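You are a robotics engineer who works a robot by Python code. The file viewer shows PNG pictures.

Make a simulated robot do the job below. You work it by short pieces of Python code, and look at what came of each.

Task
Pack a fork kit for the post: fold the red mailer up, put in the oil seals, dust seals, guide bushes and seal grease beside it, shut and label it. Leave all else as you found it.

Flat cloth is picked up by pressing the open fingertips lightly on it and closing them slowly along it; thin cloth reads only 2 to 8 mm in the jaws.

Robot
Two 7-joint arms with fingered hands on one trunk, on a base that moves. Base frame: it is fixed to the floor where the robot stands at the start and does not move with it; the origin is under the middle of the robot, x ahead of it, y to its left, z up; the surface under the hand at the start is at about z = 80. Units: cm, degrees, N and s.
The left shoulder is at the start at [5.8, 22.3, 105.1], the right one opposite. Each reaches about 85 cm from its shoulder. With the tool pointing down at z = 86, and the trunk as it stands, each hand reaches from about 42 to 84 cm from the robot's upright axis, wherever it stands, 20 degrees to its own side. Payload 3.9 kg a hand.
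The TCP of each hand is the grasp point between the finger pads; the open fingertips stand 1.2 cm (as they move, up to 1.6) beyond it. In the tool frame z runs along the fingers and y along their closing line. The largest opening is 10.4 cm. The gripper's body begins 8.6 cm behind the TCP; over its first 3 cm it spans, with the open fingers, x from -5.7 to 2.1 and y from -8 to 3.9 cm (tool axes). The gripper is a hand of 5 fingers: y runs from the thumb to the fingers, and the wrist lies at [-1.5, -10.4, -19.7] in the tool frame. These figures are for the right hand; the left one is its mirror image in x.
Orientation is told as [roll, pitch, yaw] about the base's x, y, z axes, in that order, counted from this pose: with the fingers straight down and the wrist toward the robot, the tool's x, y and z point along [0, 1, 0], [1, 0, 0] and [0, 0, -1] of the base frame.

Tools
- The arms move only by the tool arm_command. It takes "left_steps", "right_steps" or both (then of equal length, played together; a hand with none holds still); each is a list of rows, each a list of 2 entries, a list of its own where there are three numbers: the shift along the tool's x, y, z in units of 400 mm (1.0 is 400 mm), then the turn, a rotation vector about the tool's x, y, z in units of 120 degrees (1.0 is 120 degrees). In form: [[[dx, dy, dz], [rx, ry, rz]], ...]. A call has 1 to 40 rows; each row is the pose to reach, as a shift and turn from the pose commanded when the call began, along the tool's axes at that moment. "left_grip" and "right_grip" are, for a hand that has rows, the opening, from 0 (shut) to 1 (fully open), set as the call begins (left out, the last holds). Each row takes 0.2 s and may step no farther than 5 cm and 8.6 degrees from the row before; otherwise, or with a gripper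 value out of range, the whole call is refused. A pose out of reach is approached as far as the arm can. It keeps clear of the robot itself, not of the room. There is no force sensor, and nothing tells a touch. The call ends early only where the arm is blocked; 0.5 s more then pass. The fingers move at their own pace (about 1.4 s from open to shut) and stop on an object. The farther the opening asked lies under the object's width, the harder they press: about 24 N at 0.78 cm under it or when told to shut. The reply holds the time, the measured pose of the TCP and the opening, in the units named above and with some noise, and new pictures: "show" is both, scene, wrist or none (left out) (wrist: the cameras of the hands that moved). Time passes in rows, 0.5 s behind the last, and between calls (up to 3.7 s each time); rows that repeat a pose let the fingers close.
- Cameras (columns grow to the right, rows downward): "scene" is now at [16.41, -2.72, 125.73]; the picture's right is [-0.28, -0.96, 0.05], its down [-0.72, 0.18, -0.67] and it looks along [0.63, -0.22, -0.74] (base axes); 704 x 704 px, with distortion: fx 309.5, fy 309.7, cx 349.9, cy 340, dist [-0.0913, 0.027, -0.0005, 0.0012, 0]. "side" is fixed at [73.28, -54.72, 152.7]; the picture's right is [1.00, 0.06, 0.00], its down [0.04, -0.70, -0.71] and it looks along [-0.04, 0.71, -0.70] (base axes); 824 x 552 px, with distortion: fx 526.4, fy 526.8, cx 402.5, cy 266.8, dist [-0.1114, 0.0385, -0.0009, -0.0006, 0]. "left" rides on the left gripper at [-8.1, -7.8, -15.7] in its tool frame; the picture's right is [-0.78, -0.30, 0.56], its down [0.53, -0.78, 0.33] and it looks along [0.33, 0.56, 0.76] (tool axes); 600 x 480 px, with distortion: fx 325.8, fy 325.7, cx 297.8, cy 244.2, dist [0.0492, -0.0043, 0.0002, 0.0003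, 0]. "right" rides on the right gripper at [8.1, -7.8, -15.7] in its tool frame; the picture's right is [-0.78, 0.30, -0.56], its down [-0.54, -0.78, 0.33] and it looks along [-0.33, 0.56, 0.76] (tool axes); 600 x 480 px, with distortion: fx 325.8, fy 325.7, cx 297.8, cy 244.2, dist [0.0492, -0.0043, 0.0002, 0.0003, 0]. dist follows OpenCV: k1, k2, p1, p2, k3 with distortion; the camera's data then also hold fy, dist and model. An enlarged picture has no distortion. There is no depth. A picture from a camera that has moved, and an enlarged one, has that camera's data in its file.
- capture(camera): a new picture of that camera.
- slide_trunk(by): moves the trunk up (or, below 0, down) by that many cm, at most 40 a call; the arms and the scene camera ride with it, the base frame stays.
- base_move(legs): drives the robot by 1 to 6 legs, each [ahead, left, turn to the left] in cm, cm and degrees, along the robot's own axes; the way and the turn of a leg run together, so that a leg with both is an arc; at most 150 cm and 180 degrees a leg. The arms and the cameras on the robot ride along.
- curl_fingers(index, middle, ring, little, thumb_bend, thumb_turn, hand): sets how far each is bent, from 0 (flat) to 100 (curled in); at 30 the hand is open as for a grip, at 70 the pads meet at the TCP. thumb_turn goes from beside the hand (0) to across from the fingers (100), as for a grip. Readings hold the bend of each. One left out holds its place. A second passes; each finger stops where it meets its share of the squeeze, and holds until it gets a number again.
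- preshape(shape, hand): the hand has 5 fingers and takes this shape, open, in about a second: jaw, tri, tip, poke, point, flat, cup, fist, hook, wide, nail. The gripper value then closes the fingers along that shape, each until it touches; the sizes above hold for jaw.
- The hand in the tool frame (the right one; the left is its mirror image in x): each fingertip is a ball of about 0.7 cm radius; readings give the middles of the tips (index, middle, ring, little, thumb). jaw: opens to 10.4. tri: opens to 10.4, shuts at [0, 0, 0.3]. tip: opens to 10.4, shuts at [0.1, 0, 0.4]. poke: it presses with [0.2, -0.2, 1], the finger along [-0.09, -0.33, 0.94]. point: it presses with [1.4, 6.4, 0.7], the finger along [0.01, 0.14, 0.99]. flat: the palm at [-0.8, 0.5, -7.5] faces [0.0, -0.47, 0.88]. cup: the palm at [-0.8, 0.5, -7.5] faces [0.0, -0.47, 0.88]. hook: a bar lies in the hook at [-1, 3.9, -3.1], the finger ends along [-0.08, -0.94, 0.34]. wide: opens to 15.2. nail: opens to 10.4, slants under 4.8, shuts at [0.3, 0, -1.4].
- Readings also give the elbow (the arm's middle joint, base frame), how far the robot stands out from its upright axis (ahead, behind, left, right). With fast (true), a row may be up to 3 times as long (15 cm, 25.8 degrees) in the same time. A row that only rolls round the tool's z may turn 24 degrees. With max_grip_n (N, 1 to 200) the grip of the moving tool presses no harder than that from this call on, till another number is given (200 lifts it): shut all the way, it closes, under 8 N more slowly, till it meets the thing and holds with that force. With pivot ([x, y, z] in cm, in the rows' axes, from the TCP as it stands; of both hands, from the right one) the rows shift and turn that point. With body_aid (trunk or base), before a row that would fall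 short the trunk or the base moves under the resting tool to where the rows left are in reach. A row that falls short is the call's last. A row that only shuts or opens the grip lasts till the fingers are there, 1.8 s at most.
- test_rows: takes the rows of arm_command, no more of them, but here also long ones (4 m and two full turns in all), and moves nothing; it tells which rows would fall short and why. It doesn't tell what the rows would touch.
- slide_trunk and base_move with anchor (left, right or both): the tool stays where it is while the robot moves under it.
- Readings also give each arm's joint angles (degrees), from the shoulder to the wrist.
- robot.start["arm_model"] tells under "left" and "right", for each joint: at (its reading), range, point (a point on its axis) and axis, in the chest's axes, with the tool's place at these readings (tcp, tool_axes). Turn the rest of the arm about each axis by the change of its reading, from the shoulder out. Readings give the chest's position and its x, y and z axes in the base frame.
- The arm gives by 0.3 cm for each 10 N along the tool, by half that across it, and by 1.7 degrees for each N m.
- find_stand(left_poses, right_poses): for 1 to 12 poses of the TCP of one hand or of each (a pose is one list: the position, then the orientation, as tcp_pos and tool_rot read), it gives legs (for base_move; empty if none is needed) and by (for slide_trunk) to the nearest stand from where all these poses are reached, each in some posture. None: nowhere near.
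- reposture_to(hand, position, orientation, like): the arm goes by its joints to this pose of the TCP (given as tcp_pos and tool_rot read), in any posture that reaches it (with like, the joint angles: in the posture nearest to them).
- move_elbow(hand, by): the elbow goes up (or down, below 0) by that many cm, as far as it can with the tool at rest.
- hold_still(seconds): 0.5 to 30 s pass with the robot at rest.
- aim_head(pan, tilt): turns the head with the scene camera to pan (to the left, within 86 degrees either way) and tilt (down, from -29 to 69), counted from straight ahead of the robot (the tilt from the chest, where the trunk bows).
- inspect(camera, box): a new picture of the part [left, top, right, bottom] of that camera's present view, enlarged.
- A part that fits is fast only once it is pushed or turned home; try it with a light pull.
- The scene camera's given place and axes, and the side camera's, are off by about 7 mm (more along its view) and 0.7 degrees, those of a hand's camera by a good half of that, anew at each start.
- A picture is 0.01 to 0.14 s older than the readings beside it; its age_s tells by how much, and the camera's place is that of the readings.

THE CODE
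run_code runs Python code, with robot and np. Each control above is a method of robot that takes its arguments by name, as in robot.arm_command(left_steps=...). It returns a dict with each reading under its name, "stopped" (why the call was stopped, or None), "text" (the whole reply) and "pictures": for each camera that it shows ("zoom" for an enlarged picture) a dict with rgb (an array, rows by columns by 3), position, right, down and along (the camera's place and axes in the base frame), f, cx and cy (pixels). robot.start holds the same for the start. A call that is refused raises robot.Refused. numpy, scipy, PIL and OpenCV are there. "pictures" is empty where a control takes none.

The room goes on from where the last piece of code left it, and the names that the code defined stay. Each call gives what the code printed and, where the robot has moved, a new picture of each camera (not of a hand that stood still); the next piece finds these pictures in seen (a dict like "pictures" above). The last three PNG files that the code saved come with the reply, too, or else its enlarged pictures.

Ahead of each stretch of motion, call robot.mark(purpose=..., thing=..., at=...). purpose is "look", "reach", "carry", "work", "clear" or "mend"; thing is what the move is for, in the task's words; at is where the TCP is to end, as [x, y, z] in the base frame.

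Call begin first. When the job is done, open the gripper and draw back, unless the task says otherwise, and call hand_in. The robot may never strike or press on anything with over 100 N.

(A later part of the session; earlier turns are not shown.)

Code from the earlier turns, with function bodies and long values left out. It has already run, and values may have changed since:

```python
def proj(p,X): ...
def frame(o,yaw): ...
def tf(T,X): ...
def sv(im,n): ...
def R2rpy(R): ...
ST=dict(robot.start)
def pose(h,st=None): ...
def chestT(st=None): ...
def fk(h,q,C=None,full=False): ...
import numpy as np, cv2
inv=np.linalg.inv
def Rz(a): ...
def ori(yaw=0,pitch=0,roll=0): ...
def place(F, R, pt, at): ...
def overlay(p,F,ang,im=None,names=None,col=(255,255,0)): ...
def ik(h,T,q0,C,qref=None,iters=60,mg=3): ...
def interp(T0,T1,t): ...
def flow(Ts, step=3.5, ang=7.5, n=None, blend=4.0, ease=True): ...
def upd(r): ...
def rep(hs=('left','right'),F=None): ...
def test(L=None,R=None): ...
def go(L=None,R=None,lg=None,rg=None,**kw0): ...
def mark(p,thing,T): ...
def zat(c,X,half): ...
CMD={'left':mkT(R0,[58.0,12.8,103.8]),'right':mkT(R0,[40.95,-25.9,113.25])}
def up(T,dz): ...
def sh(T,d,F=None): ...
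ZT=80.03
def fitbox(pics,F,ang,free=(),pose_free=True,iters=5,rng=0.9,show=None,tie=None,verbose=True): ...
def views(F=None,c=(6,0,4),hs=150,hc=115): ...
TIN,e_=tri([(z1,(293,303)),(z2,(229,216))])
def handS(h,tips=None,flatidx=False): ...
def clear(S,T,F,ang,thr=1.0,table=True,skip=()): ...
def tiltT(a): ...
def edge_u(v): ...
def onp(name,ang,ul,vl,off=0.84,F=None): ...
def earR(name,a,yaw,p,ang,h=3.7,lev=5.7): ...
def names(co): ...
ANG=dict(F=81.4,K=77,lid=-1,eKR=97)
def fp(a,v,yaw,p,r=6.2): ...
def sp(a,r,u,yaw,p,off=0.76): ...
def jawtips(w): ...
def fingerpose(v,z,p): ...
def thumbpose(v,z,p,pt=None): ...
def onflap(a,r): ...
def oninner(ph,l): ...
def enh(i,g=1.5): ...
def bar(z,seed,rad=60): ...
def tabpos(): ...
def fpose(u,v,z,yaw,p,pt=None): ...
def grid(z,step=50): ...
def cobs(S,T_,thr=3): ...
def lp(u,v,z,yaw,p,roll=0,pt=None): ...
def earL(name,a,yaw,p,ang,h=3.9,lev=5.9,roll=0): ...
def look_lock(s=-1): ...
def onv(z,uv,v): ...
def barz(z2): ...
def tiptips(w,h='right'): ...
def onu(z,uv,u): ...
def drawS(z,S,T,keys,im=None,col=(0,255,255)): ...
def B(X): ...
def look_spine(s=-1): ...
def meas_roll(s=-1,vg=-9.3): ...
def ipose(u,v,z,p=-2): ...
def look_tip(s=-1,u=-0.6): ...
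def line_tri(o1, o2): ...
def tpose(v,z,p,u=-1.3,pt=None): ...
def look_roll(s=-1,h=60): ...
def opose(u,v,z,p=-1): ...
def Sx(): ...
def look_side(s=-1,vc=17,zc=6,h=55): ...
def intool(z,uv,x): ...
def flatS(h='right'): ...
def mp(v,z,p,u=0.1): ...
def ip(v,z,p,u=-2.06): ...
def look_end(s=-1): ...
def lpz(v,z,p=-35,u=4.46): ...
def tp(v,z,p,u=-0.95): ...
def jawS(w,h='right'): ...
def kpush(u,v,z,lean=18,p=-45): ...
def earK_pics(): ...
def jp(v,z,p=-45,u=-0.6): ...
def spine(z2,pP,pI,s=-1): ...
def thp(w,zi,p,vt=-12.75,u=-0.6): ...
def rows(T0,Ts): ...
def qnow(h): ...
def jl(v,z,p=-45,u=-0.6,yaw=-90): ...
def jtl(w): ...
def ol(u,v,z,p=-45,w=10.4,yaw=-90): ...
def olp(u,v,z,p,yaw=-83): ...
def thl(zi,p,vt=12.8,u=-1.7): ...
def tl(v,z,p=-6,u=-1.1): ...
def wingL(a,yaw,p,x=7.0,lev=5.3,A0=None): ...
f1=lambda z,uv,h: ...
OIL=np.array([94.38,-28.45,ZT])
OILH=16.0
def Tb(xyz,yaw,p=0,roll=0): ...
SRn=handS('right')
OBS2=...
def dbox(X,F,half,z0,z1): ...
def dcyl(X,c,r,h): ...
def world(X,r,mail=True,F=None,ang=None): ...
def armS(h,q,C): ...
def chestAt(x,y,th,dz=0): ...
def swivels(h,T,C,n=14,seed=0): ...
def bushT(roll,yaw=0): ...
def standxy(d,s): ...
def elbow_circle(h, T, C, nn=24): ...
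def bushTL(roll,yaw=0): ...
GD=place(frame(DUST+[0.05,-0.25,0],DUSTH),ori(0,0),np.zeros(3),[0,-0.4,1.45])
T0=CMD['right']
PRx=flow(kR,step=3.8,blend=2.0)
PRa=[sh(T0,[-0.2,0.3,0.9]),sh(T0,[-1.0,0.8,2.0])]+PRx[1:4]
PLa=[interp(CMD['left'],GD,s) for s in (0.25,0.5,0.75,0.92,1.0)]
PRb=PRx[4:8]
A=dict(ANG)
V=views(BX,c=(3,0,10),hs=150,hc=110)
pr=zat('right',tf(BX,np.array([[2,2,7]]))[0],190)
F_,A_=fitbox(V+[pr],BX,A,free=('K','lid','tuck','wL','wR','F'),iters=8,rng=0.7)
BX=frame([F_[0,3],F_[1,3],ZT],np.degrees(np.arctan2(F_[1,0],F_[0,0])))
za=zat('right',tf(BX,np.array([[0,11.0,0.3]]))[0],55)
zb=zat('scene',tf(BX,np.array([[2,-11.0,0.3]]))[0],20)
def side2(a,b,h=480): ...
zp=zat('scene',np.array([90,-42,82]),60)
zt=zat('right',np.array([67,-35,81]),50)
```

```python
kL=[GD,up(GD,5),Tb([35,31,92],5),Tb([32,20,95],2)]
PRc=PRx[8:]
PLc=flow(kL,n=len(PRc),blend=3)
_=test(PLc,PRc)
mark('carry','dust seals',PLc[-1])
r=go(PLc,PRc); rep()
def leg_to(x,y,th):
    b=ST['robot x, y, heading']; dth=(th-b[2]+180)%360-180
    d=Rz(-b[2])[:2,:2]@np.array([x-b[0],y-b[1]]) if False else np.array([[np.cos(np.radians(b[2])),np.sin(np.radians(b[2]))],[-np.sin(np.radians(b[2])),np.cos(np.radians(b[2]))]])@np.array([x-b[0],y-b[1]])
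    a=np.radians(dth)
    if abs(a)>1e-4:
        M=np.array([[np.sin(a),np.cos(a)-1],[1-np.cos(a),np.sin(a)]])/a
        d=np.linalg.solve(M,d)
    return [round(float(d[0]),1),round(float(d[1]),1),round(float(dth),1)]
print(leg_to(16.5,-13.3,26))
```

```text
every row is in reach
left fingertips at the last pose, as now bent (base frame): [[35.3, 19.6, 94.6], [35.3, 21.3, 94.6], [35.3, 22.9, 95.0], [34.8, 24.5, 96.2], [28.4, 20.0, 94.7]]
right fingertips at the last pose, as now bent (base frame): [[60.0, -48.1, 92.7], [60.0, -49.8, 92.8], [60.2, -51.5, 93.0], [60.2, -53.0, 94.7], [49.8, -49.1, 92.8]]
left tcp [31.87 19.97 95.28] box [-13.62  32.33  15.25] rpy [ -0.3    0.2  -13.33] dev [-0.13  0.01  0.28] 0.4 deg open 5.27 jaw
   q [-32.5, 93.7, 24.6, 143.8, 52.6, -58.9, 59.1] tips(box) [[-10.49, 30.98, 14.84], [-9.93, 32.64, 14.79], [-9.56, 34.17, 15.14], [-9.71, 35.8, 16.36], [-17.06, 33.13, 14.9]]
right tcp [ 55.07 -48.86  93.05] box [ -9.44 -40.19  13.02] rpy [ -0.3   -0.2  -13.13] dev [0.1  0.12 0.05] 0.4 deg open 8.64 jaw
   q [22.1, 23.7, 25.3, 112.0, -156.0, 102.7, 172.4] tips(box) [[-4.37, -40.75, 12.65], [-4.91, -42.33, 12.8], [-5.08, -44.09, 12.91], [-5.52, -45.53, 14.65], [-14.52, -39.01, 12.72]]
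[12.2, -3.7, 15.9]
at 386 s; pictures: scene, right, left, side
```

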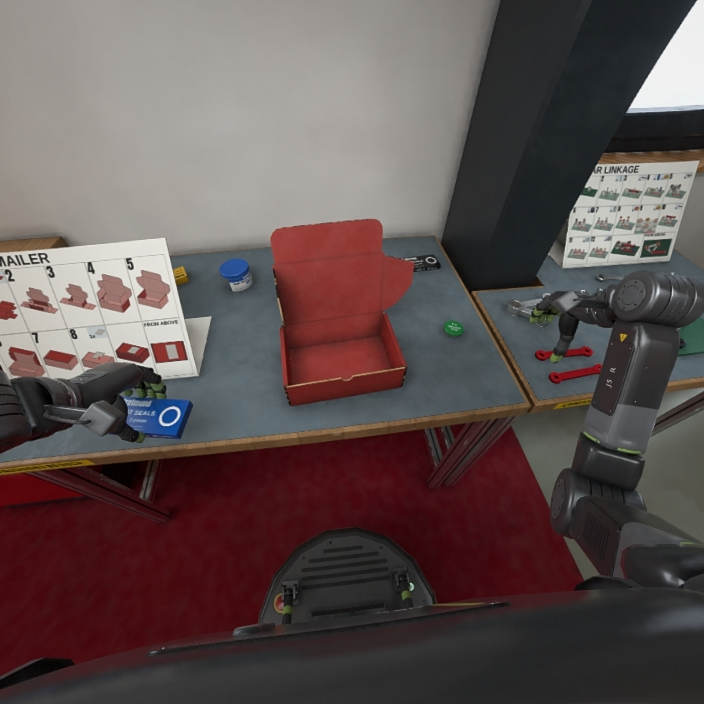

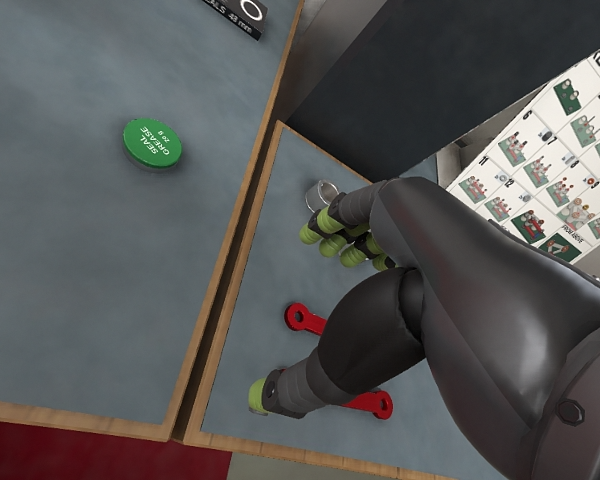

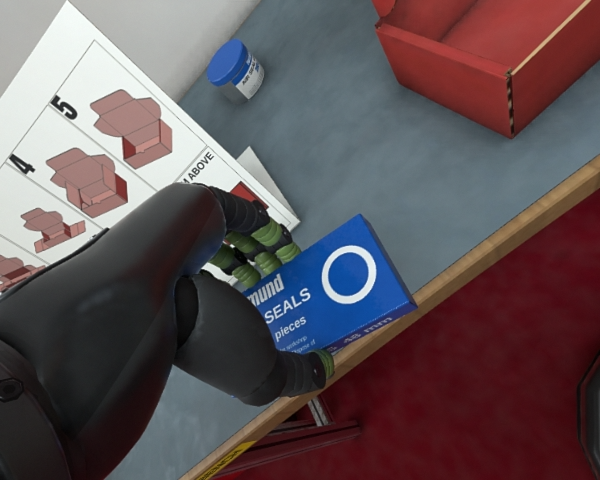

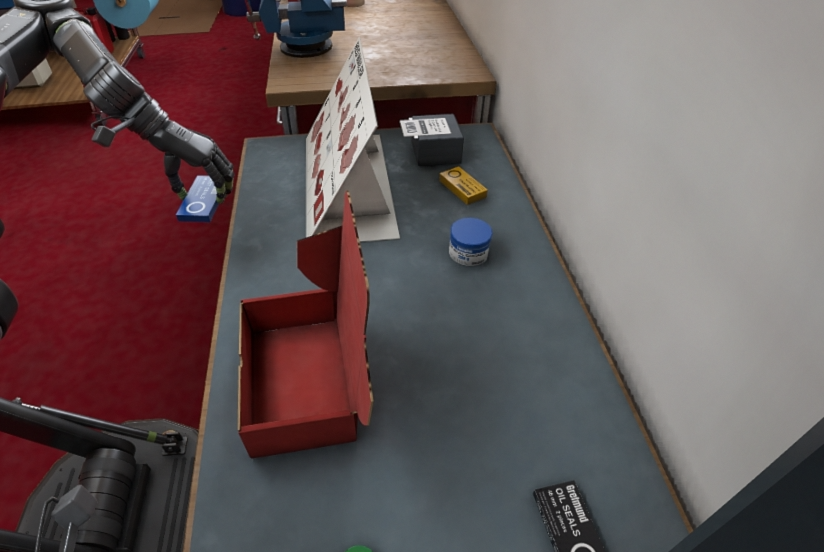

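```python
def rpy_of(T): return [float(x) for x in R2rpy(T[:3,:3])]
print(rpy_of(CMD['right']),ST['right_tool_rot'],ST['right_elbow'],ST['left_elbow'])
C=chestT(); qr=qnow('right')
def jpath(h,q0,q1,C,S,n=11,show=True):
    for s in np.linspace(0,1,n):
        q=q0+(q1-q0)*s; E=fk(h,q,C); A_,P=armS(h,q,C)
        X=np.vstack([A_]+[np.c_[tf(E,v[::3,:3]),v[::3,3]] for v in S.values()])
        o=world(X[:,:3],X[:,3])
        if show: print(round(s,1),'tcp',E[:3,3].round(0),'elbow',P[3].round(0),'maxx',X[:,0].max().round(0),{k:round(float(v),1) for k,v in o.items() if v<8})
Tg=Tb([56,-48,95],2)
for q0 in ([60,35,-50,100,50,-80,40],[45,30,-30,105,40,-95,25]):
    q1,e=ik('right',Tg,np.array(q0,float),C,qref=np.array(q0,float)); print(q1.round(0),e)
    jpath('right',qr,q1,C,SRn)
```

```text
[0.0, 0.0, 1.999999999999996] [-0.3, -0.2, 2.2] [23.85, -46.83, 90.35] [-1.05, 41.64, 119.26]
[ 36.  80. -34. 110.  61. -63.  39.] 0.0036638440819681153
0.0 tcp [ 55. -49.  93.] elbow [ 24. -47.  91.] maxx 61.0 {}
0.1 tcp [ 59. -42.  99.] elbow [ 24. -49.  92.] maxx 65.0 {}
0.2 tcp [ 61. -35. 106.] elbow [ 25. -52.  94.] maxx 65.0 {}
0.3 tcp [ 59. -30. 113.] elbow [ 25. -54.  96.] maxx 62.0 {}
0.4 tcp [ 58. -27. 119.] elbow [ 25. -57.  99.] maxx 60.0 {}
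0.5 tcp [ 59. -28. 123.] elbow [ 25. -59. 101.] maxx 61.0 {}
0.6 tcp [ 62. -31. 124.] elbow [ 24. -60. 103.] maxx 64.0 {}
0.7 tcp [ 66. -35. 121.] elbow [ 23. -62. 106.] maxx 69.0 {}
0.8 tcp [ 68. -40. 113.] elbow [ 23. -64. 108.] maxx 71.0 {}
0.9 tcp [ 64. -44. 103.] elbow [ 21. -65. 111.] maxx 69.0 {}
1.0 tcp [ 56. -48.  95.] elbow [ 20. -66. 113.] maxx 62.0 {}
[ 18.  56.   3. 110.  48. -85.  22.] 0.0010686672288676782
0.0 tcp [ 55. -49.  93.] elbow [ 24. -47.  91.] maxx 61.0 {}
0.1 tcp [ 60. -44.  98.] elbow [ 23. -48.  91.] maxx 65.0 {}
0.2 tcp [ 62. -38. 106.] elbow [ 23. -50.  92.] maxx 66.0 {}
0.3 tcp [ 62. -36. 114.] elbow [ 23. -52.  93.] maxx 64.0 {}
0.4 tcp [ 61. -37. 122.] elbow [ 23. -53.  94.] maxx 62.0 {}
0.5 tcp [ 62. -41. 126.] elbow [ 22. -55.  95.] maxx 62.0 {}
0.6 tcp [ 64. -46. 126.] elbow [ 22. -56.  96.] maxx 65.0 {}
0.7 tcp [ 67. -50. 121.] elbow [ 22. -57.  97.] maxx 68.0 {}
0.8 tcp [ 68. -52. 112.] elbow [ 22. -58.  98.] maxx 70.0 {}
0.9 tcp [ 64. -50. 102.] elbow [ 21. -60. 100.] maxx 68.0 {}
1.0 tcp [ 56. -48.  95.] elbow [ 21. -61. 101.] maxx 62.0 {}
at 386 s; pictures: none, as the robot has not moved
```

```python
mark('mend','posture of the right arm for the oil seals',Tg)
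try:
    r=upd(robot.reposture_to(hand='right',position=[56,-48,95],orientation=[0,0,2],like=[30,68,-20,110,55,-72,32]))
    print(r['stopped']); CMD['right']=pose('right'); rep(('right',)); print(ST['right_elbow'])
except robot.Refused as e: print('refused',e)
```

```text
None
right tcp [ 55.91 -47.96  95.08] box [ -8.39 -39.54  15.05] rpy [ -0.1    0.1  -13.23] dev [0. 0. 0.] 0.0 deg open 8.64 jaw
   q [22.8, 75.9, -17.4, 111.1, 58.3, -67.5, 35.6] tips(box) [[-3.33, -40.11, 14.66], [-3.66, -41.79, 14.73], [-4.04, -43.43, 15.05], [-4.47, -44.9, 16.64], [-13.47, -38.35, 14.78]]
[19.95, -65.56, 110.41]
at 392 s; pictures: scene, right, side
```

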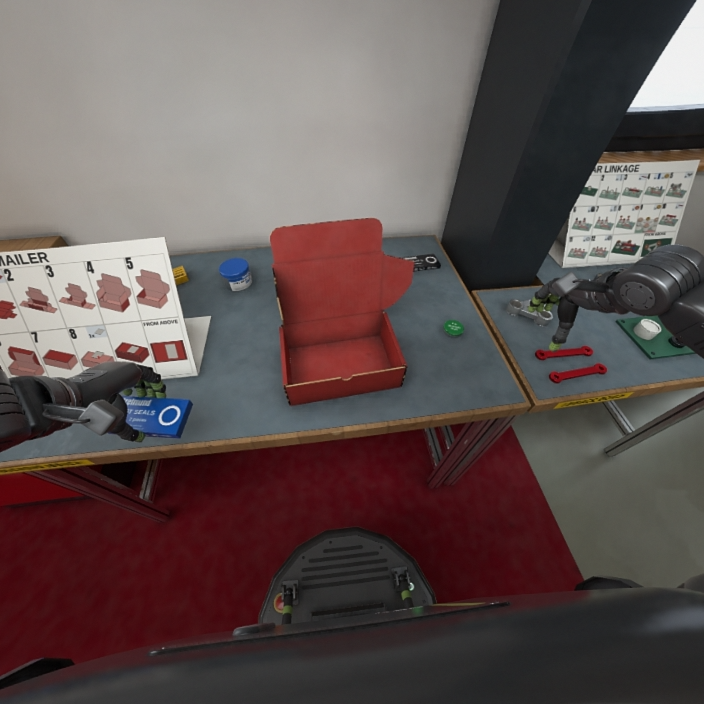

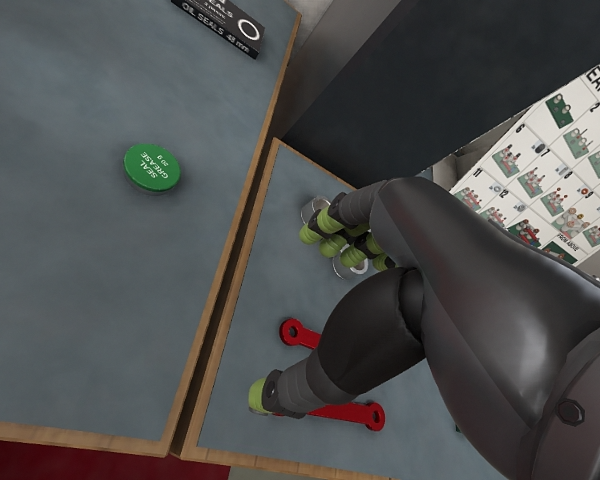

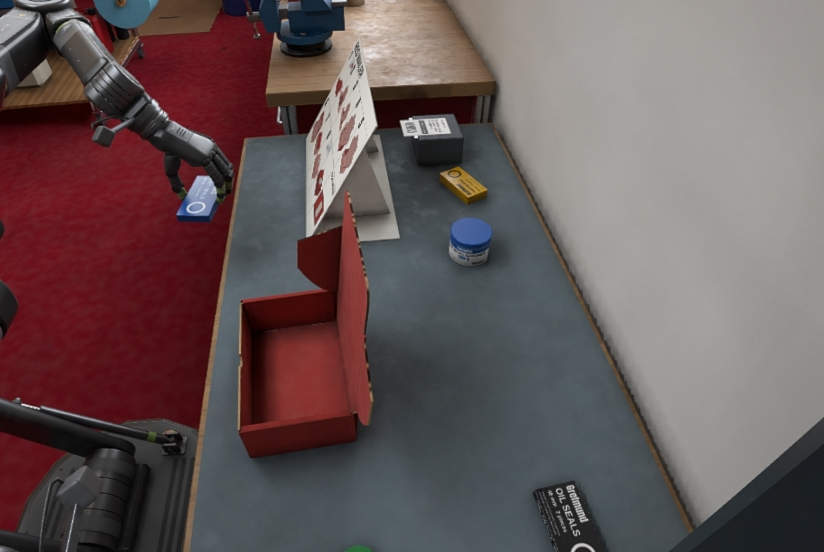

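```python
pr=seen['right']
print('2nd table corner',f1(pr,(274,138),ZT).round(1),'our edge',f1(pr,(301,15),ZT).round(1),f1(pr,(176,455),ZT).round(1))
print('oil',f1(pr,(256,58),ZT).round(2),'tin',f1(pr,(152,166),ZT+1.5).round(2))
zt=zat('right',TIN,30); sv(grid(dict(rgb=enh(zt['rgb'],1.4))),'a')
OBS2['pillar']=np.array([[84,-42.8,60],[106,-38.3,60],[106,-38.3,170],[84,-42.8,170]])
OBS2['pillarF']=np.array([[84,-42.8,60],[88.6,-65,60],[88.6,-65,170],[84,-42.8,170]])
SRn=handS('right'); SLd=handS('left')
def allS(h,q,C,S):
    E=fk(h,q,C); A_,P=armS(h,q,C)
    return np.vstack([A_]+[np.c_[tf(E,v[::2,:3]),v[::2,3]] for v in S.values()]),E,P
def basesweep(x,y,th,hs=(('right',None),('left',None)),n=6,thr=8):
    b=ST['robot x, y, heading']; F0=frame([b[0],b[1],0],b[2]); Cr=inv(F0)@chestT(); L=leg_to(x,y,th)
    for s in np.linspace(0,1,n):
        a=np.radians(L[2]*s); d=np.array(L[:2])*s
        if abs(a)>1e-4: d=np.array([[np.sin(a),np.cos(a)-1],[1-np.cos(a),np.sin(a)]])@d/a
        F=F0@frame([d[0],d[1],0],np.degrees(a)); C=F@Cr
        for h,S in hs:
            X,E,P=allS(h,qnow(h),C,handS(h) if S is None else S); o=world(X[:,:3],X[:,3])
            print(round(s,1),h,F[:2,3].round(0),'tcp',E[:3,3].round(0),'elbow',P[3].round(0),{k:round(float(v),1) for k,v in o.items() if v<thr})
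basesweep(16.5,-13.6,25)
```

```text
2nd table corner [ 83.  -43.6  80. ] our edge [111.8 -36.4  80. ] [ 47.1 -50.5  80. ]
oil [ 93.51 -35.5   80.03] tin [ 66.96 -35.28  81.53]
0.0 right [  4. -14.] tcp [ 56. -48.  95.] elbow [ 20. -66. 110.] {}
0.0 left [  4. -14.] tcp [32. 20. 95.] elbow [ -1.  41. 119.] {}
0.2 right [  6. -14.] tcp [ 60. -46.  95.] elbow [ 25. -65. 110.] {}
0.2 left [  6. -14.] tcp [33. 21. 95.] elbow [ -1.  41. 119.] {}
0.4 right [  9. -14.] tcp [ 64. -43.  95.] elbow [ 30. -64. 110.] {}
0.4 left [  9. -14.] tcp [33. 22. 95.] elbow [ -1.  40. 119.] {}
0.6 right [ 11. -14.] tcp [ 68. -40.  95.] elbow [ 35. -63. 110.] {}
0.6 left [ 11. -14.] tcp [34. 23. 95.] elbow [ -2.  40. 119.] {}
0.8 right [ 14. -14.] tcp [ 72. -37.  95.] elbow [ 40. -61. 110.] {'pillar': 5.6, 'pillarF': 5.6}
0.8 left [ 14. -14.] tcp [35. 25. 95.] elbow [ -2.  39. 119.] {}
1.0 right [ 16. -14.] tcp [ 76. -34.  95.] elbow [ 45. -60. 110.] {'pillar': 5.7, 'pillarF': 5.7}
1.0 left [ 16. -14.] tcp [35. 26. 95.] elbow [ -2.  38. 119.] {}
at 392 s; pictures: a.png
```

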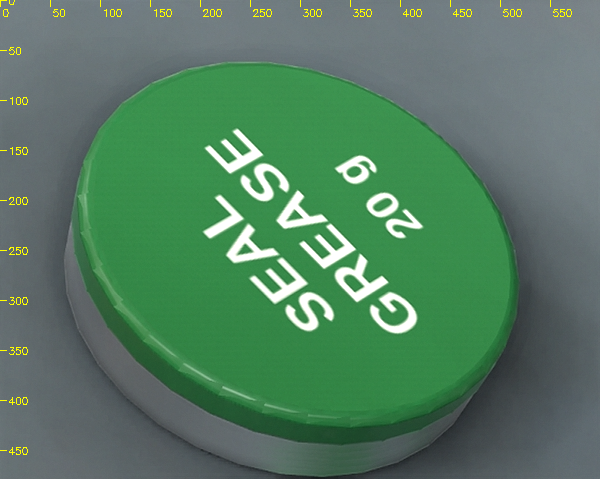

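```python
pts=np.array([f1(zt,uv,ZT+1.55)[:2] for uv in [(78,195),(130,90),(250,62),(400,105),(500,205),(517,290),(440,393),(330,418),(200,383),(110,290)]])
M=np.c_[2*pts,np.ones(len(pts))]; c=np.linalg.lstsq(M,(pts**2).sum(1),rcond=None)[0]; print('tin',c[:2].round(2),'r',np.sqrt(c[2]+c[:2]@c[:2]).round(2))
TINc=c[:2].copy()
print('tin bottom pts r',[np.linalg.norm(f1(zt,uv,ZT)[:2]-TINc).round(2) for uv in [(320,476),(180,440),(90,350)]])
robot.mark(purpose='reach',thing='oil seals',at=[76,-34,95])
r=upd(robot.base_move(legs=[leg_to(16.5,-13.6,25)])); print(r['stopped'],ST['robot x, y, heading'],ST['stands out'])
CMD['left']=pose('left'); CMD['right']=pose('right'); rep()
```

```text
tin [ 67.11 -34.88] r 2.48
tin bottom pts r [np.float64(2.44), np.float64(2.45), np.float64(2.4)]
None [16.23, -13.52, 24.9] [52.8, 37.2, 61.8, 61.2]
left tcp [35.   26.16 95.31] box [-8.97 37.47 15.28] rpy [-0.2   0.1   1.57] dev [0. 0. 0.] 0.0 deg open 5.21 jaw
   q [-32.2, 93.8, 24.8, 143.8, 53.0, -59.0, 58.9] tips(box) [[-5.6, 36.98, 14.88], [-5.48, 38.72, 14.83], [-5.52, 40.29, 15.18], [-6.09, 41.83, 16.4], [-12.5, 37.36, 14.93]]
right tcp [ 75.81 -33.58  95.08] box [ 14.6  -30.93  15.05] rpy [0.1  0.1  1.57] dev [0. 0. 0.] 0.0 deg open 8.64 jaw
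   q [23.0, 75.8, -17.4, 111.1, 58.3, -67.7, 35.6] tips(box) [[19.64, -30.18, 14.66], [19.75, -31.89, 14.73], [19.8, -33.58, 15.04], [19.76, -35.12, 16.62], [9.38, -31.08, 14.78]]
at 394 s; pictures: scene, right, left, side
```

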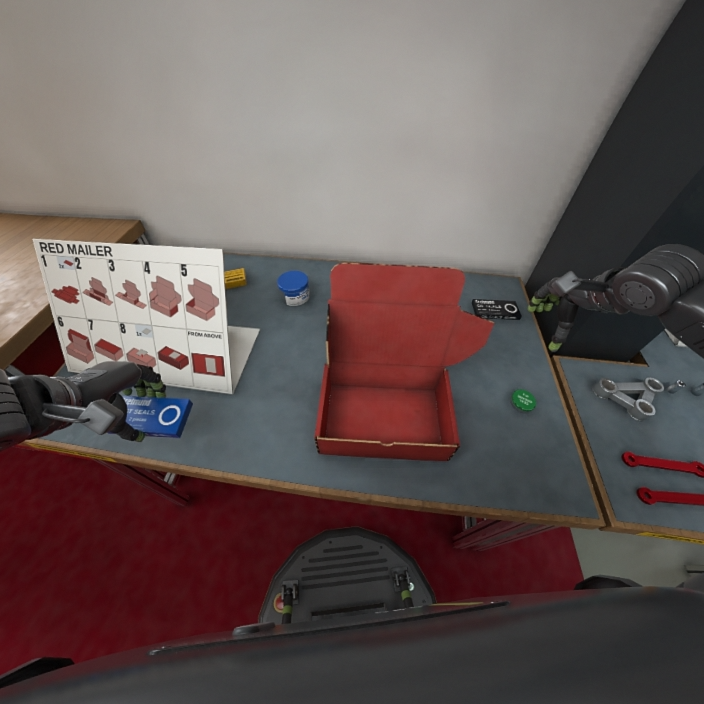

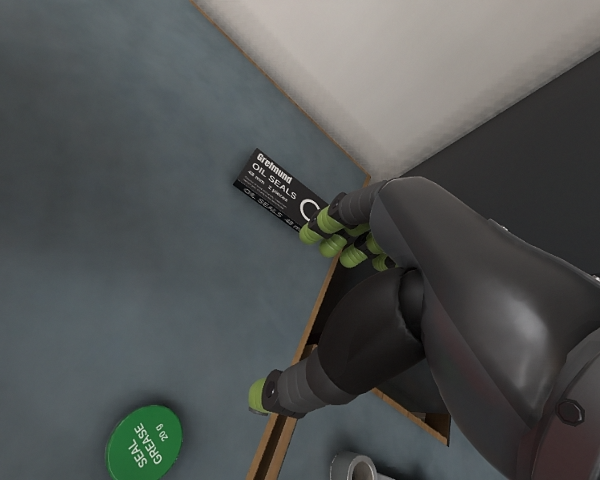

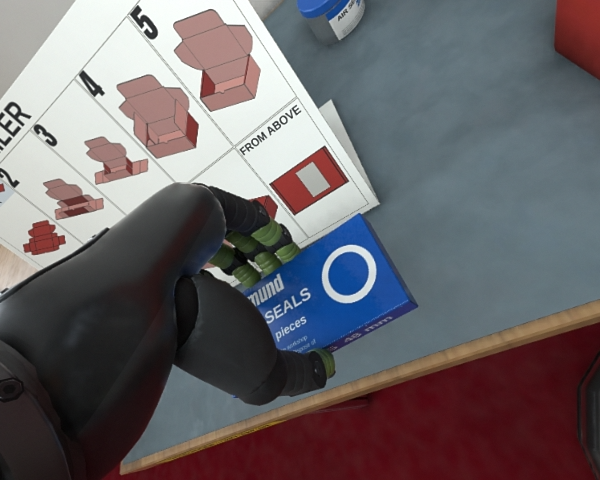

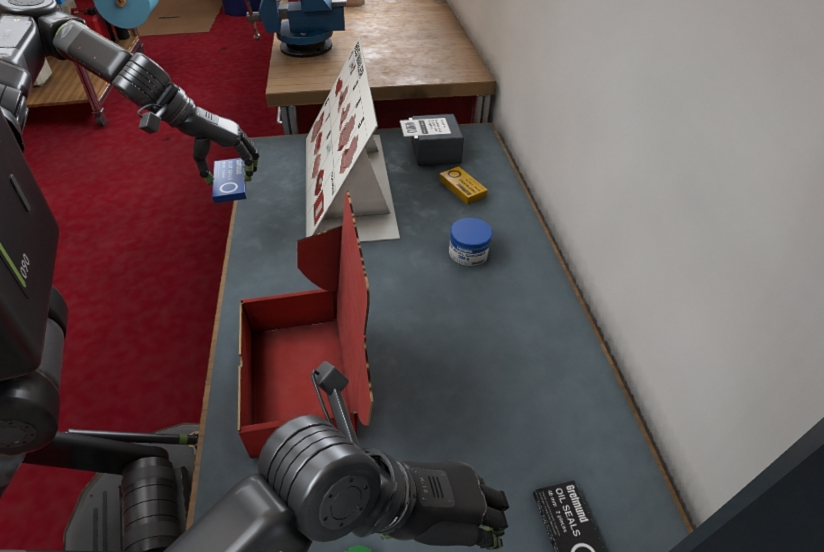

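```python
zo=zat('right',OIL+[0,0,1],60); im=enh(zo['rgb'],1.6).copy()
OF=frame(OIL,OILH); cs=tf(OF,np.array([[a*2.92,b*6,z] for z in (0,1.4) for a in (-1,1) for b in (-1,1)]))
for p_ in np.array(proj(zo,cs)).reshape(-1,2): cv2.circle(im,(int(round(p_[0])),int(round(p_[1]))),2,(255,255,0),-1)
sv(grid(dict(rgb=im)),'a')
zs=zat('scene',OIL+[0,0,1],32); im=enh(zs['rgb'],1.6).copy()
for p_ in np.array(proj(zs,cs)).reshape(-1,2): cv2.circle(im,(int(round(p_[0])),int(round(p_[1]))),2,(255,255,0),-1)
sv(grid(dict(rgb=im)),'b')
GO=place(OF,ori(0,0),np.zeros(3),[0,0.8,1.42])
def follow(h,Ts,S,q=None,C=None,thr=6,every=1,extra=None):
    q=qnow(h) if q is None else q; C=chestT() if C is None else C
    for i,T in enumerate(Ts):
        q,e=ik(h,T,q,C)
        if i%every==0 or i==len(Ts)-1:
            X,E,P=allS(h,q,C,S); o=world(X[:,:3],X[:,3])
            print(T[:3,3].round(1),q.round(0),round(float(e),1),'elb',P[3].round(0),{k:round(float(v),1) for k,v in o.items() if v<thr})
    return q
P1=flow([CMD['right'],Tb([86,-29.5,92],16),up(GO,5.5),GO],step=3.3,blend=4)
follow('right',P1,SRn); _=test(None,P1)
```

```text
[ 77.5 -32.9  94.6] [ 29.  71. -21. 107.  57. -70.  32.] 0.0 elb [ 47. -58. 109.] {'pillar': 5.6, 'pillarF': 5.6}
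[ 80.4 -31.7  93.7] [ 36.  65. -25. 100.  54. -71.  29.] 0.0 elb [ 49. -56. 107.] {'pillar': 5.8, 'pillarF': 5.9}
[ 83.3 -30.6  92.8] [ 41.  60. -28.  92.  51. -71.  26.] 0.0 elb [ 50. -53. 106.] {}
[ 86.2 -29.6  91.6] [ 46.  55. -31.  84.  50. -70.  22.] 0.0 elb [ 52. -51. 105.] {}
[ 89.  -28.8  90.2] [ 50.  50. -34.  75.  48. -67.  18.] 0.0 elb [ 53. -48. 104.] {'pillar': 5.7, 'pillarF': 5.7}
[ 91.7 -28.2  88.4] [ 54.  46. -35.  65.  48. -63.  14.] 0.0 elb [ 55. -45. 104.] {'pillar': 5.4, 'pillarF': 5.4}
[ 93.8 -27.8  86.1] [ 56.  41. -36.  54.  47. -59.   9.] 0.0 elb [ 56. -43. 104.] {'pillar': 5.5, 'pillarF': 5.7, 'table': 4.9}
[ 94.2 -27.7  82.9] [ 55.  39. -37.  49.  47. -54.   7.] 0.0 elb [ 56. -42. 103.] {'pillar': 5.5, 'pillarF': 5.8, 'table': 1.7}
[ 94.2 -27.7  81.4] [ 55.  38. -37.  47.  48. -52.   6.] 0.0 elb [ 56. -41. 103.] {'pillar': 5.5, 'pillarF': 5.8, 'table': 0.3}
every row is in reach
right fingertips at the last pose, as now bent (base frame): [[98.7, -25.7, 81.2], [99.2, -27.3, 81.3], [99.7, -28.9, 81.6], [100.1, -30.3, 83.2], [89.0, -29.0, 81.3]]
at 394 s; pictures: scene, side, a.png, b.png
```

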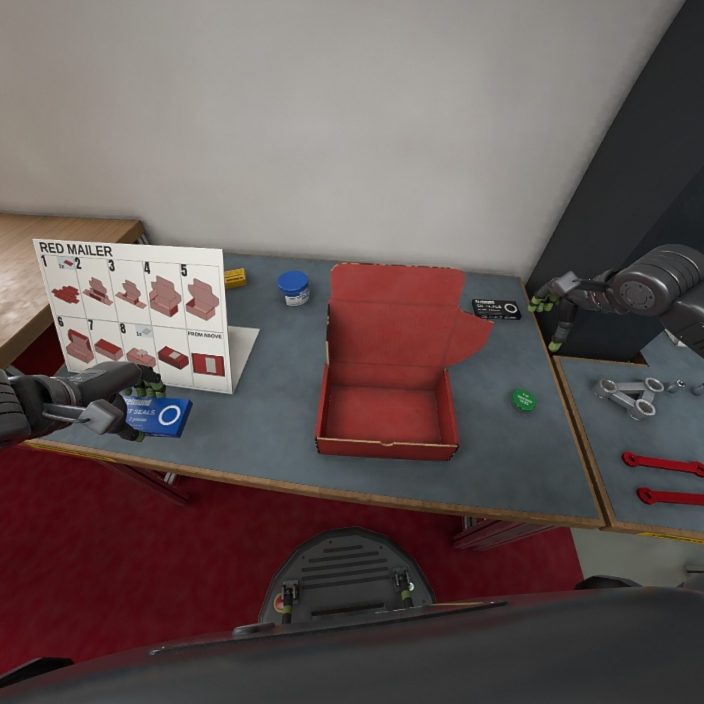

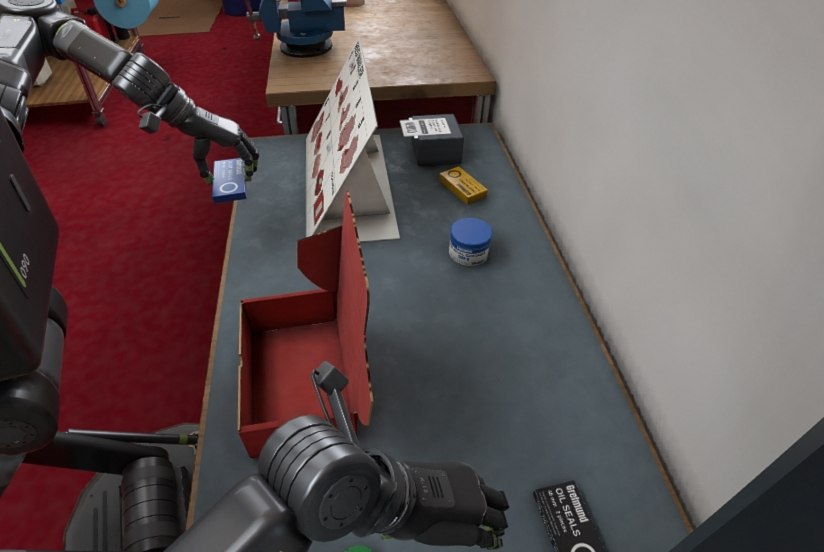

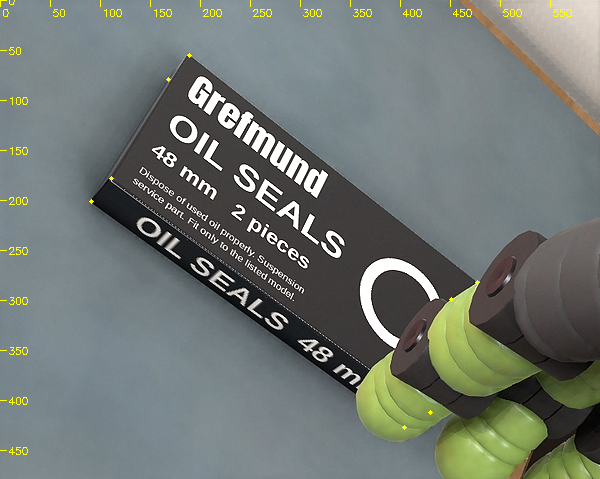

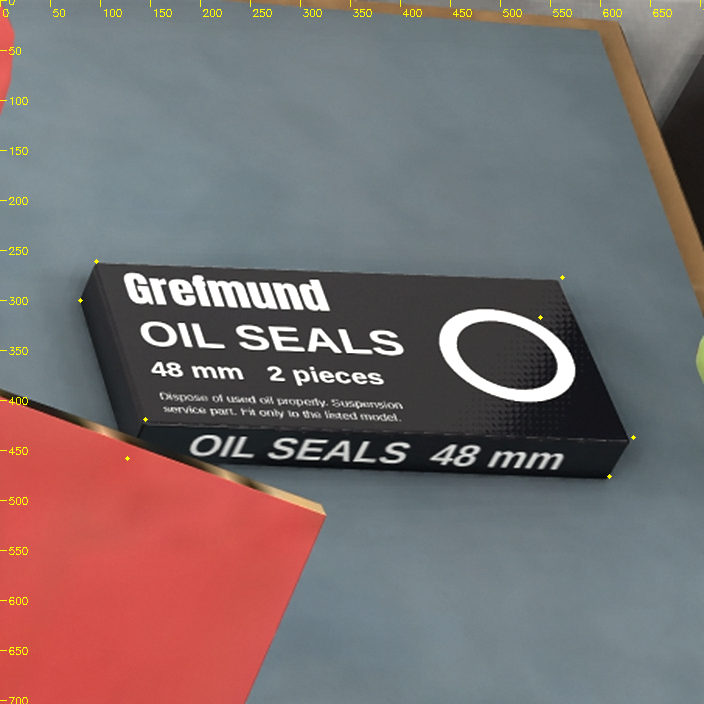

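```python
GO=place(OF,ori(0,0),np.zeros(3),[-0.05,0.8,1.35])
P1=flow([CMD['right'],Tb([86,-29.5,92],16),up(GO,5.5),GO],step=3.3,blend=4)
mark('reach','oil seals',GO)
r=go(None,P1); rep(('right',),OF)
r=go(None,[GO]*3,rg=0.45); rep(('right',),OF)
```

```text
right tcp [ 93.9  -27.79  81.65] box [-0.28  0.77  1.62] rpy [ 0.   0.1 -0.1] dev [-0.23 -0.03  0.27] 0.1 deg open 8.64 jaw
   q [52.7, 37.4, -31.8, 49.0, 44.0, -53.7, 5.3] tips(box) [[4.78, 1.37, 1.23], [4.84, -0.34, 1.3], [4.85, -2.03, 1.61], [4.76, -3.56, 3.2], [-5.5, 0.78, 1.35]]
right tcp [ 93.89 -27.75  81.65] box [-0.28  0.81  1.62] rpy [0.  0.1 0. ] dev [-0.23  0.01  0.27] 0.1 deg open 5.06 jaw
   q [52.7, 37.3, -31.8, 48.9, 44.0, -53.8, 5.3] tips(box) [[3.28, 1.38, 1.14], [3.26, -0.3, 1.2], [3.08, -1.97, 1.59], [2.75, -3.38, 2.88], [-3.67, 0.9, 1.29]]
at 398 s; pictures: scene, right, side
```

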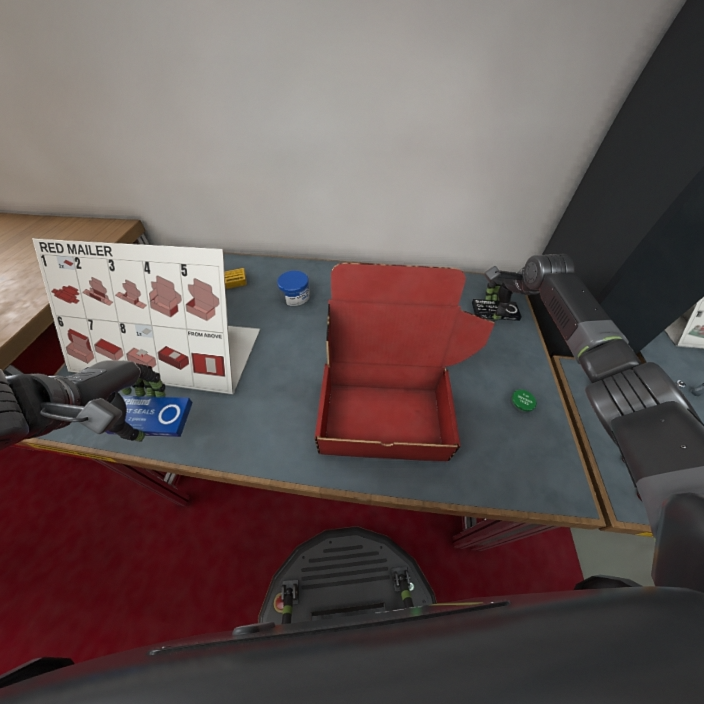

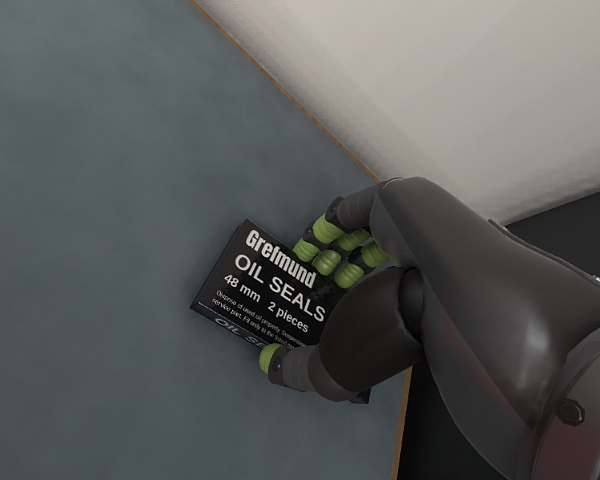

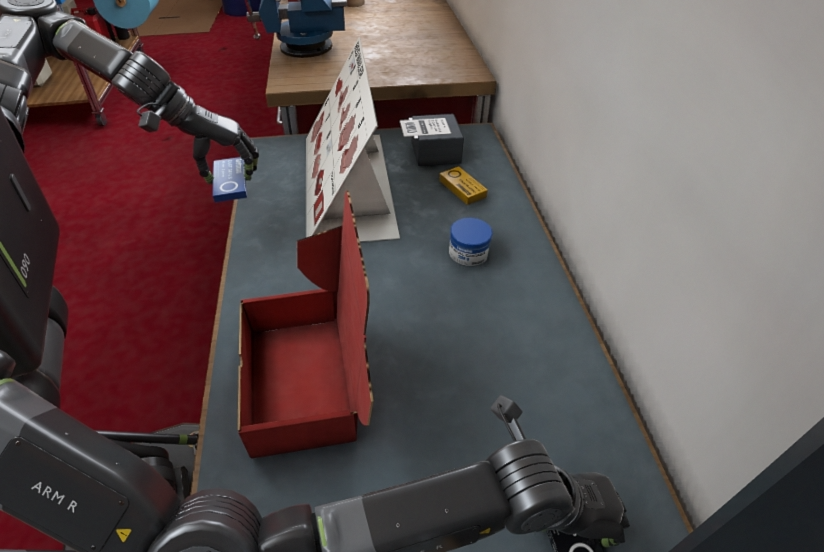

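```python
zo=zat('right',OIL+[0,0,1],110); sv(enh(zo['rgb'],1.9),'a')
print(CMD['right'][:3,3], ST['chest position'])
```

```text
[ 94.11 -27.69  81.38] [14.73, -14.48, 118.22]
at 398 s; pictures: a.png
```

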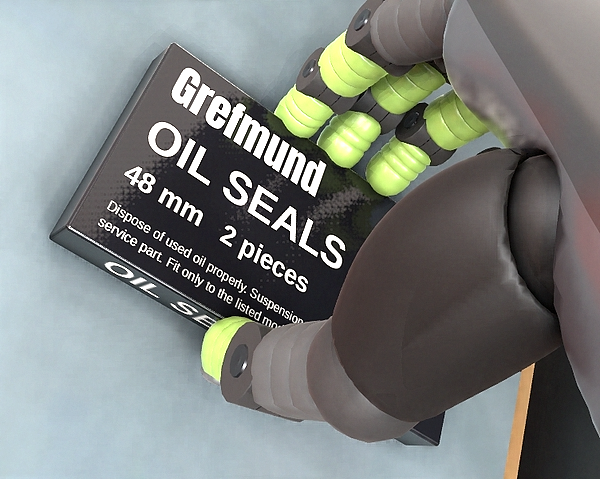

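```python
GO2=place(OF,ori(0,0),np.zeros(3),[0.15,0.8,0.9])
mark('mend','oil seals',GO2)
r=go(None,[GO,GO2],rg=0.68); rep(('right',),OF)
r=go(None,[GO2]*2,rg=0.45); rep(('right',),OF)
zo=zat('right',OIL+[0,0,1],110); sv(enh(zo['rgb'],1.9),'a')
```

```text
right tcp [ 94.24 -27.56  81.25] box [0.11 0.89 1.22] rpy [0.  0.1 0. ] dev [-0.04  0.09  0.32] 0.1 deg open 7.32 jaw
   q [53.2, 36.6, -31.9, 47.1, 44.1, -52.8, 4.4] tips(box) [[4.47, 1.46, 0.84], [4.39, -0.19, 0.85], [4.46, -1.91, 1.21], [4.43, -3.29, 2.49], [-4.16, 0.9, 0.85]]
right tcp [ 94.24 -27.58  81.22] box [0.11 0.87 1.19] rpy [0.  0.1 0. ] dev [-0.04  0.07  0.29] 0.1 deg open 4.96 jaw
   q [53.2, 36.6, -31.9, 47.1, 44.1, -52.8, 4.4] tips(box) [[3.49, 1.51, 0.77], [3.44, -0.23, 0.75], [3.47, -1.85, 1.15], [3.0, -3.36, 2.49], [-3.36, 0.97, 0.9]]
at 401 s; pictures: scene, right, side, a.png
```

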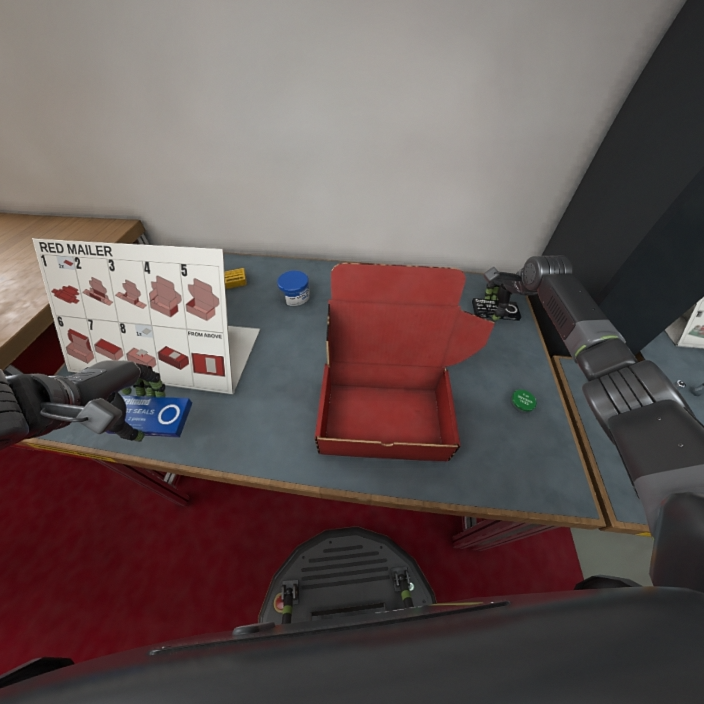

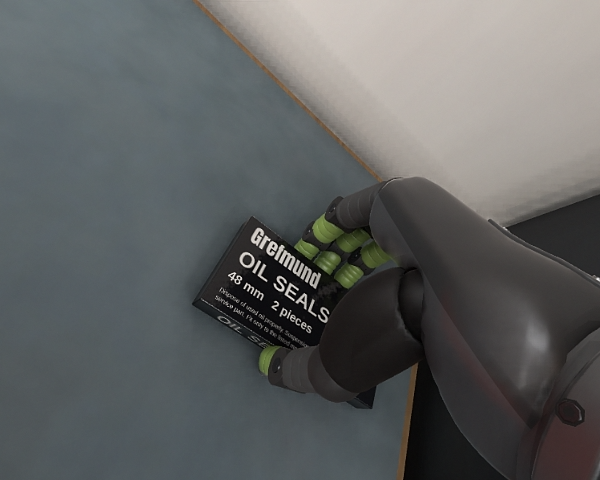

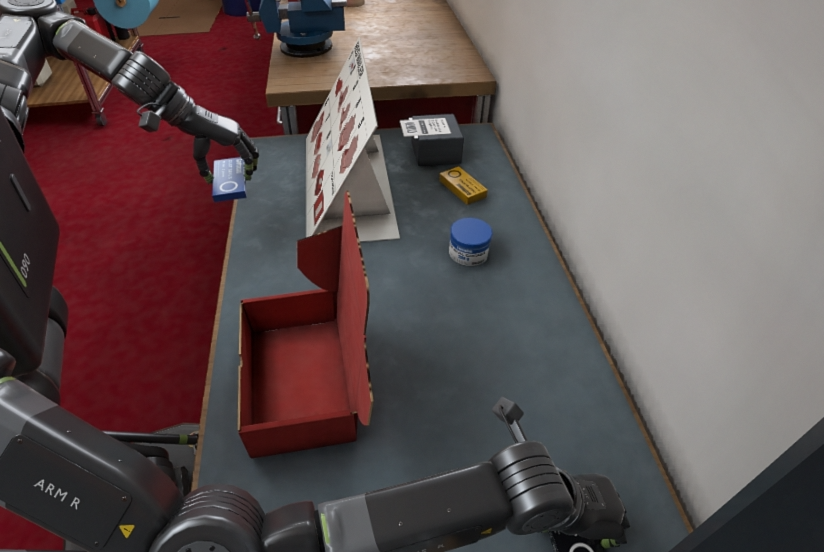

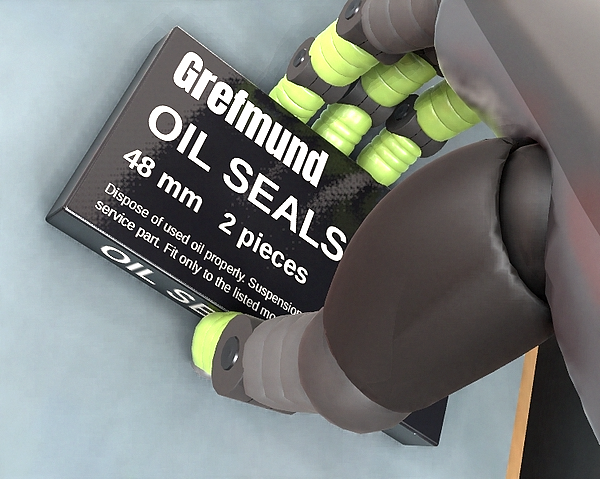

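```python
A=dict(ANG)
V=[zat('scene',tf(BX,np.array([[3,0,10]]))[0],130)]
F_,A_=fitbox(V,BX,A,free=(),iters=5,rng=0.6); print(B(F_[:3,3][None]))
def boxS(Trel,half):
    P=[[a*(half[0]-0.5),b,c] for a in (-1,1) for b in np.linspace(-half[1]+0.5,half[1]-0.5,7) for c in (0.5,half[2]-0.5)]
    return np.c_[tf(Trel,np.array(P)),np.full(len(P),0.5)]
OREL=inv(pose('right'))@OF
def gripS(h,Trel,half):
    S=handS(h); t=np.array(ST[h+'_fingertips'],float)
    S['kn']=np.array([[t[1,0],t[1,1]+1.6,-3.6,1.1],[t[0,0],t[0,1]+0.9,-3.8,1.1]])
    S['item']=boxS(Trel,half); return S
SRo=gripS('right',OREL,(2.92,6,1.4))
def bp(u,v,z,yaw=0,p=0,roll=0): return place(BX,ori(yaw,p,roll),np.zeros(3),[u,v,z])
PO=bp(0,4.1,1.5)
kk=[GO2,up(GO2,4),Tb([84,-30,90],16),bp(12,-28.5,11.3),bp(1.5,-25.5,11.3),bp(0,-12,11.3),bp(0,2.5,11.0),bp(0,4.1,6.5),PO]
P1=flow(kk,step=3.8,blend=4); print(len(P1))
q=follow('right',P1,SRo,thr=3)
for T in P1[-5:]: print(clear(SRo,T,BX,ANG,1.5,table=False))
_=test(None,P1)
```

```text
fit o [53.81 -7.7  80.03] rpy [-0.   -0.   15.89] {} med res 0.095 n 208
[[ 0.22 -0.16  0.  ]]
21
[ 94.3 -27.6  83.1] [ 55.  37. -32.  49.  44. -56.   5.] 0.0 elb [ 56. -41. 103.] {'table': 1.9}
[ 92.1 -28.1  85.9] [ 51.  42. -31.  61.  44. -61.  11.] 0.0 elb [ 55. -44. 103.] {}
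[ 88.9 -28.9  87.6] [ 46.  48. -30.  74.  45. -65.  17.] 0.0 elb [ 53. -47. 103.] {}
[ 85.7 -29.6  89.1] [ 41.  54. -28.  85.  47. -68.  22.] 0.0 elb [ 51. -50. 103.] {}
[ 82.2 -30.3  90.1] [ 36.  59. -27.  95.  49. -69.  28.] 0.0 elb [ 49. -53. 104.] {}
[ 78.6 -30.9  90.6] [ 30.  65. -25. 104.  50. -68.  35.] 0.0 elb [ 48. -56. 106.] {}
[ 75.  -31.5  91. ] [ 24.  72. -24. 112.  51. -66.  42.] 0.0 elb [ 46. -59. 109.] {}
[ 71.3 -31.8  91.3] [ 17.  81. -23. 120.  51. -62.  51.] 0.0 elb [ 44. -61. 112.] {}
[ 67.7 -31.9  91.3] [ 14.  89. -26. 128.  48. -57.  61.] 0.0 elb [ 43. -62. 117.] {}
[ 64.  -31.6  91.3] [ 14.  96. -30. 135.  44. -55.  71.] 0.0 elb [ 42. -62. 120.] {}
[ 61.  -29.5  91.3] [ 14.  92. -30. 141.  41. -63.  74.] 0.1 elb [ 43. -62. 118.] {}
[ 59.5 -26.2  91.3] [ 23.  78. -33. 141.  42. -77.  69.] 1.2 elb [ 45. -60. 111.] {'mailer': 2.4}
[ 58.2 -22.8  91.3] [ 33.  67. -41. 141.  39. -89.  70.] 1.7 elb [ 48. -56. 106.] {'mailer': 0.5}
[ 56.9 -19.3  91.3] [ 44.  59. -53. 141.  36. -97.  76.] 1.6 elb [ 51. -52. 105.] {'mailer': 1.0}
[ 55.8 -15.8  91.3] [  57.   53.  -69.  141.   35. -100.   85.] 1.0 elb [ 54. -48. 106.] {'mailer': 1.8}
[ 54.8 -12.3  91.2] [  70.   47.  -85.  141.   36. -101.   97.] 0.0 elb [ 57. -44. 109.] {'mailer': 2.1}
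[53.9 -8.7 91.1] [ 83.  39. -97. 137.  40. -98. 107.] 0.0 elb [ 60. -39. 113.] {'mailer': 2.6}
[52.9 -5.3 90.1] [  89.   30. -105.  132.   43.  -95.  115.] 0.0 elb [ 60. -34. 116.] {'mailer': 2.5}
[52.5 -3.9 86.9] [  87.   26. -110.  128.   40.  -93.  118.] 0.0 elb [ 60. -32. 115.] {'mailer': 2.1}
[52.5 -3.7 83.2] [  82.   25. -112.  125.   34.  -91.  119.] 0.0 elb [ 60. -31. 112.] {'table': 2.0, 'mailer': 1.7}
[52.5 -3.7 81.5] [  79.   25. -112.  123.   31.  -91.  118.] 0.0 elb [ 59. -32. 110.] {'table': 0.3, 'mailer': 1.6}
{}
{}
{}
{}
{'f0:base': 0.1, 'f1:base': 0.1, 'f1:K': 1.5, 'f2:base': 0.5, 'thumb:base': 0.1, 'item:base': 0.1}
right hand would fall short: row 12, 13, 14, 15 (row 12: joint 4 at its end (1 is at the shoulder); short by 0.5 cm and 0.0 degrees; another posture of the arm reaches the last pose; with body_aid the robot looks for a place from which the rows are in reach)
right fingertips at the last pose, as now bent (base frame): [[55.4, -2.1, 81.2], [55.8, -3.8, 81.2], [56.2, -5.3, 81.7], [56.2, -7.0, 83.0], [48.9, -4.4, 81.3]]
at 401 s; pictures: scene, side, 1738_zoom.png
```

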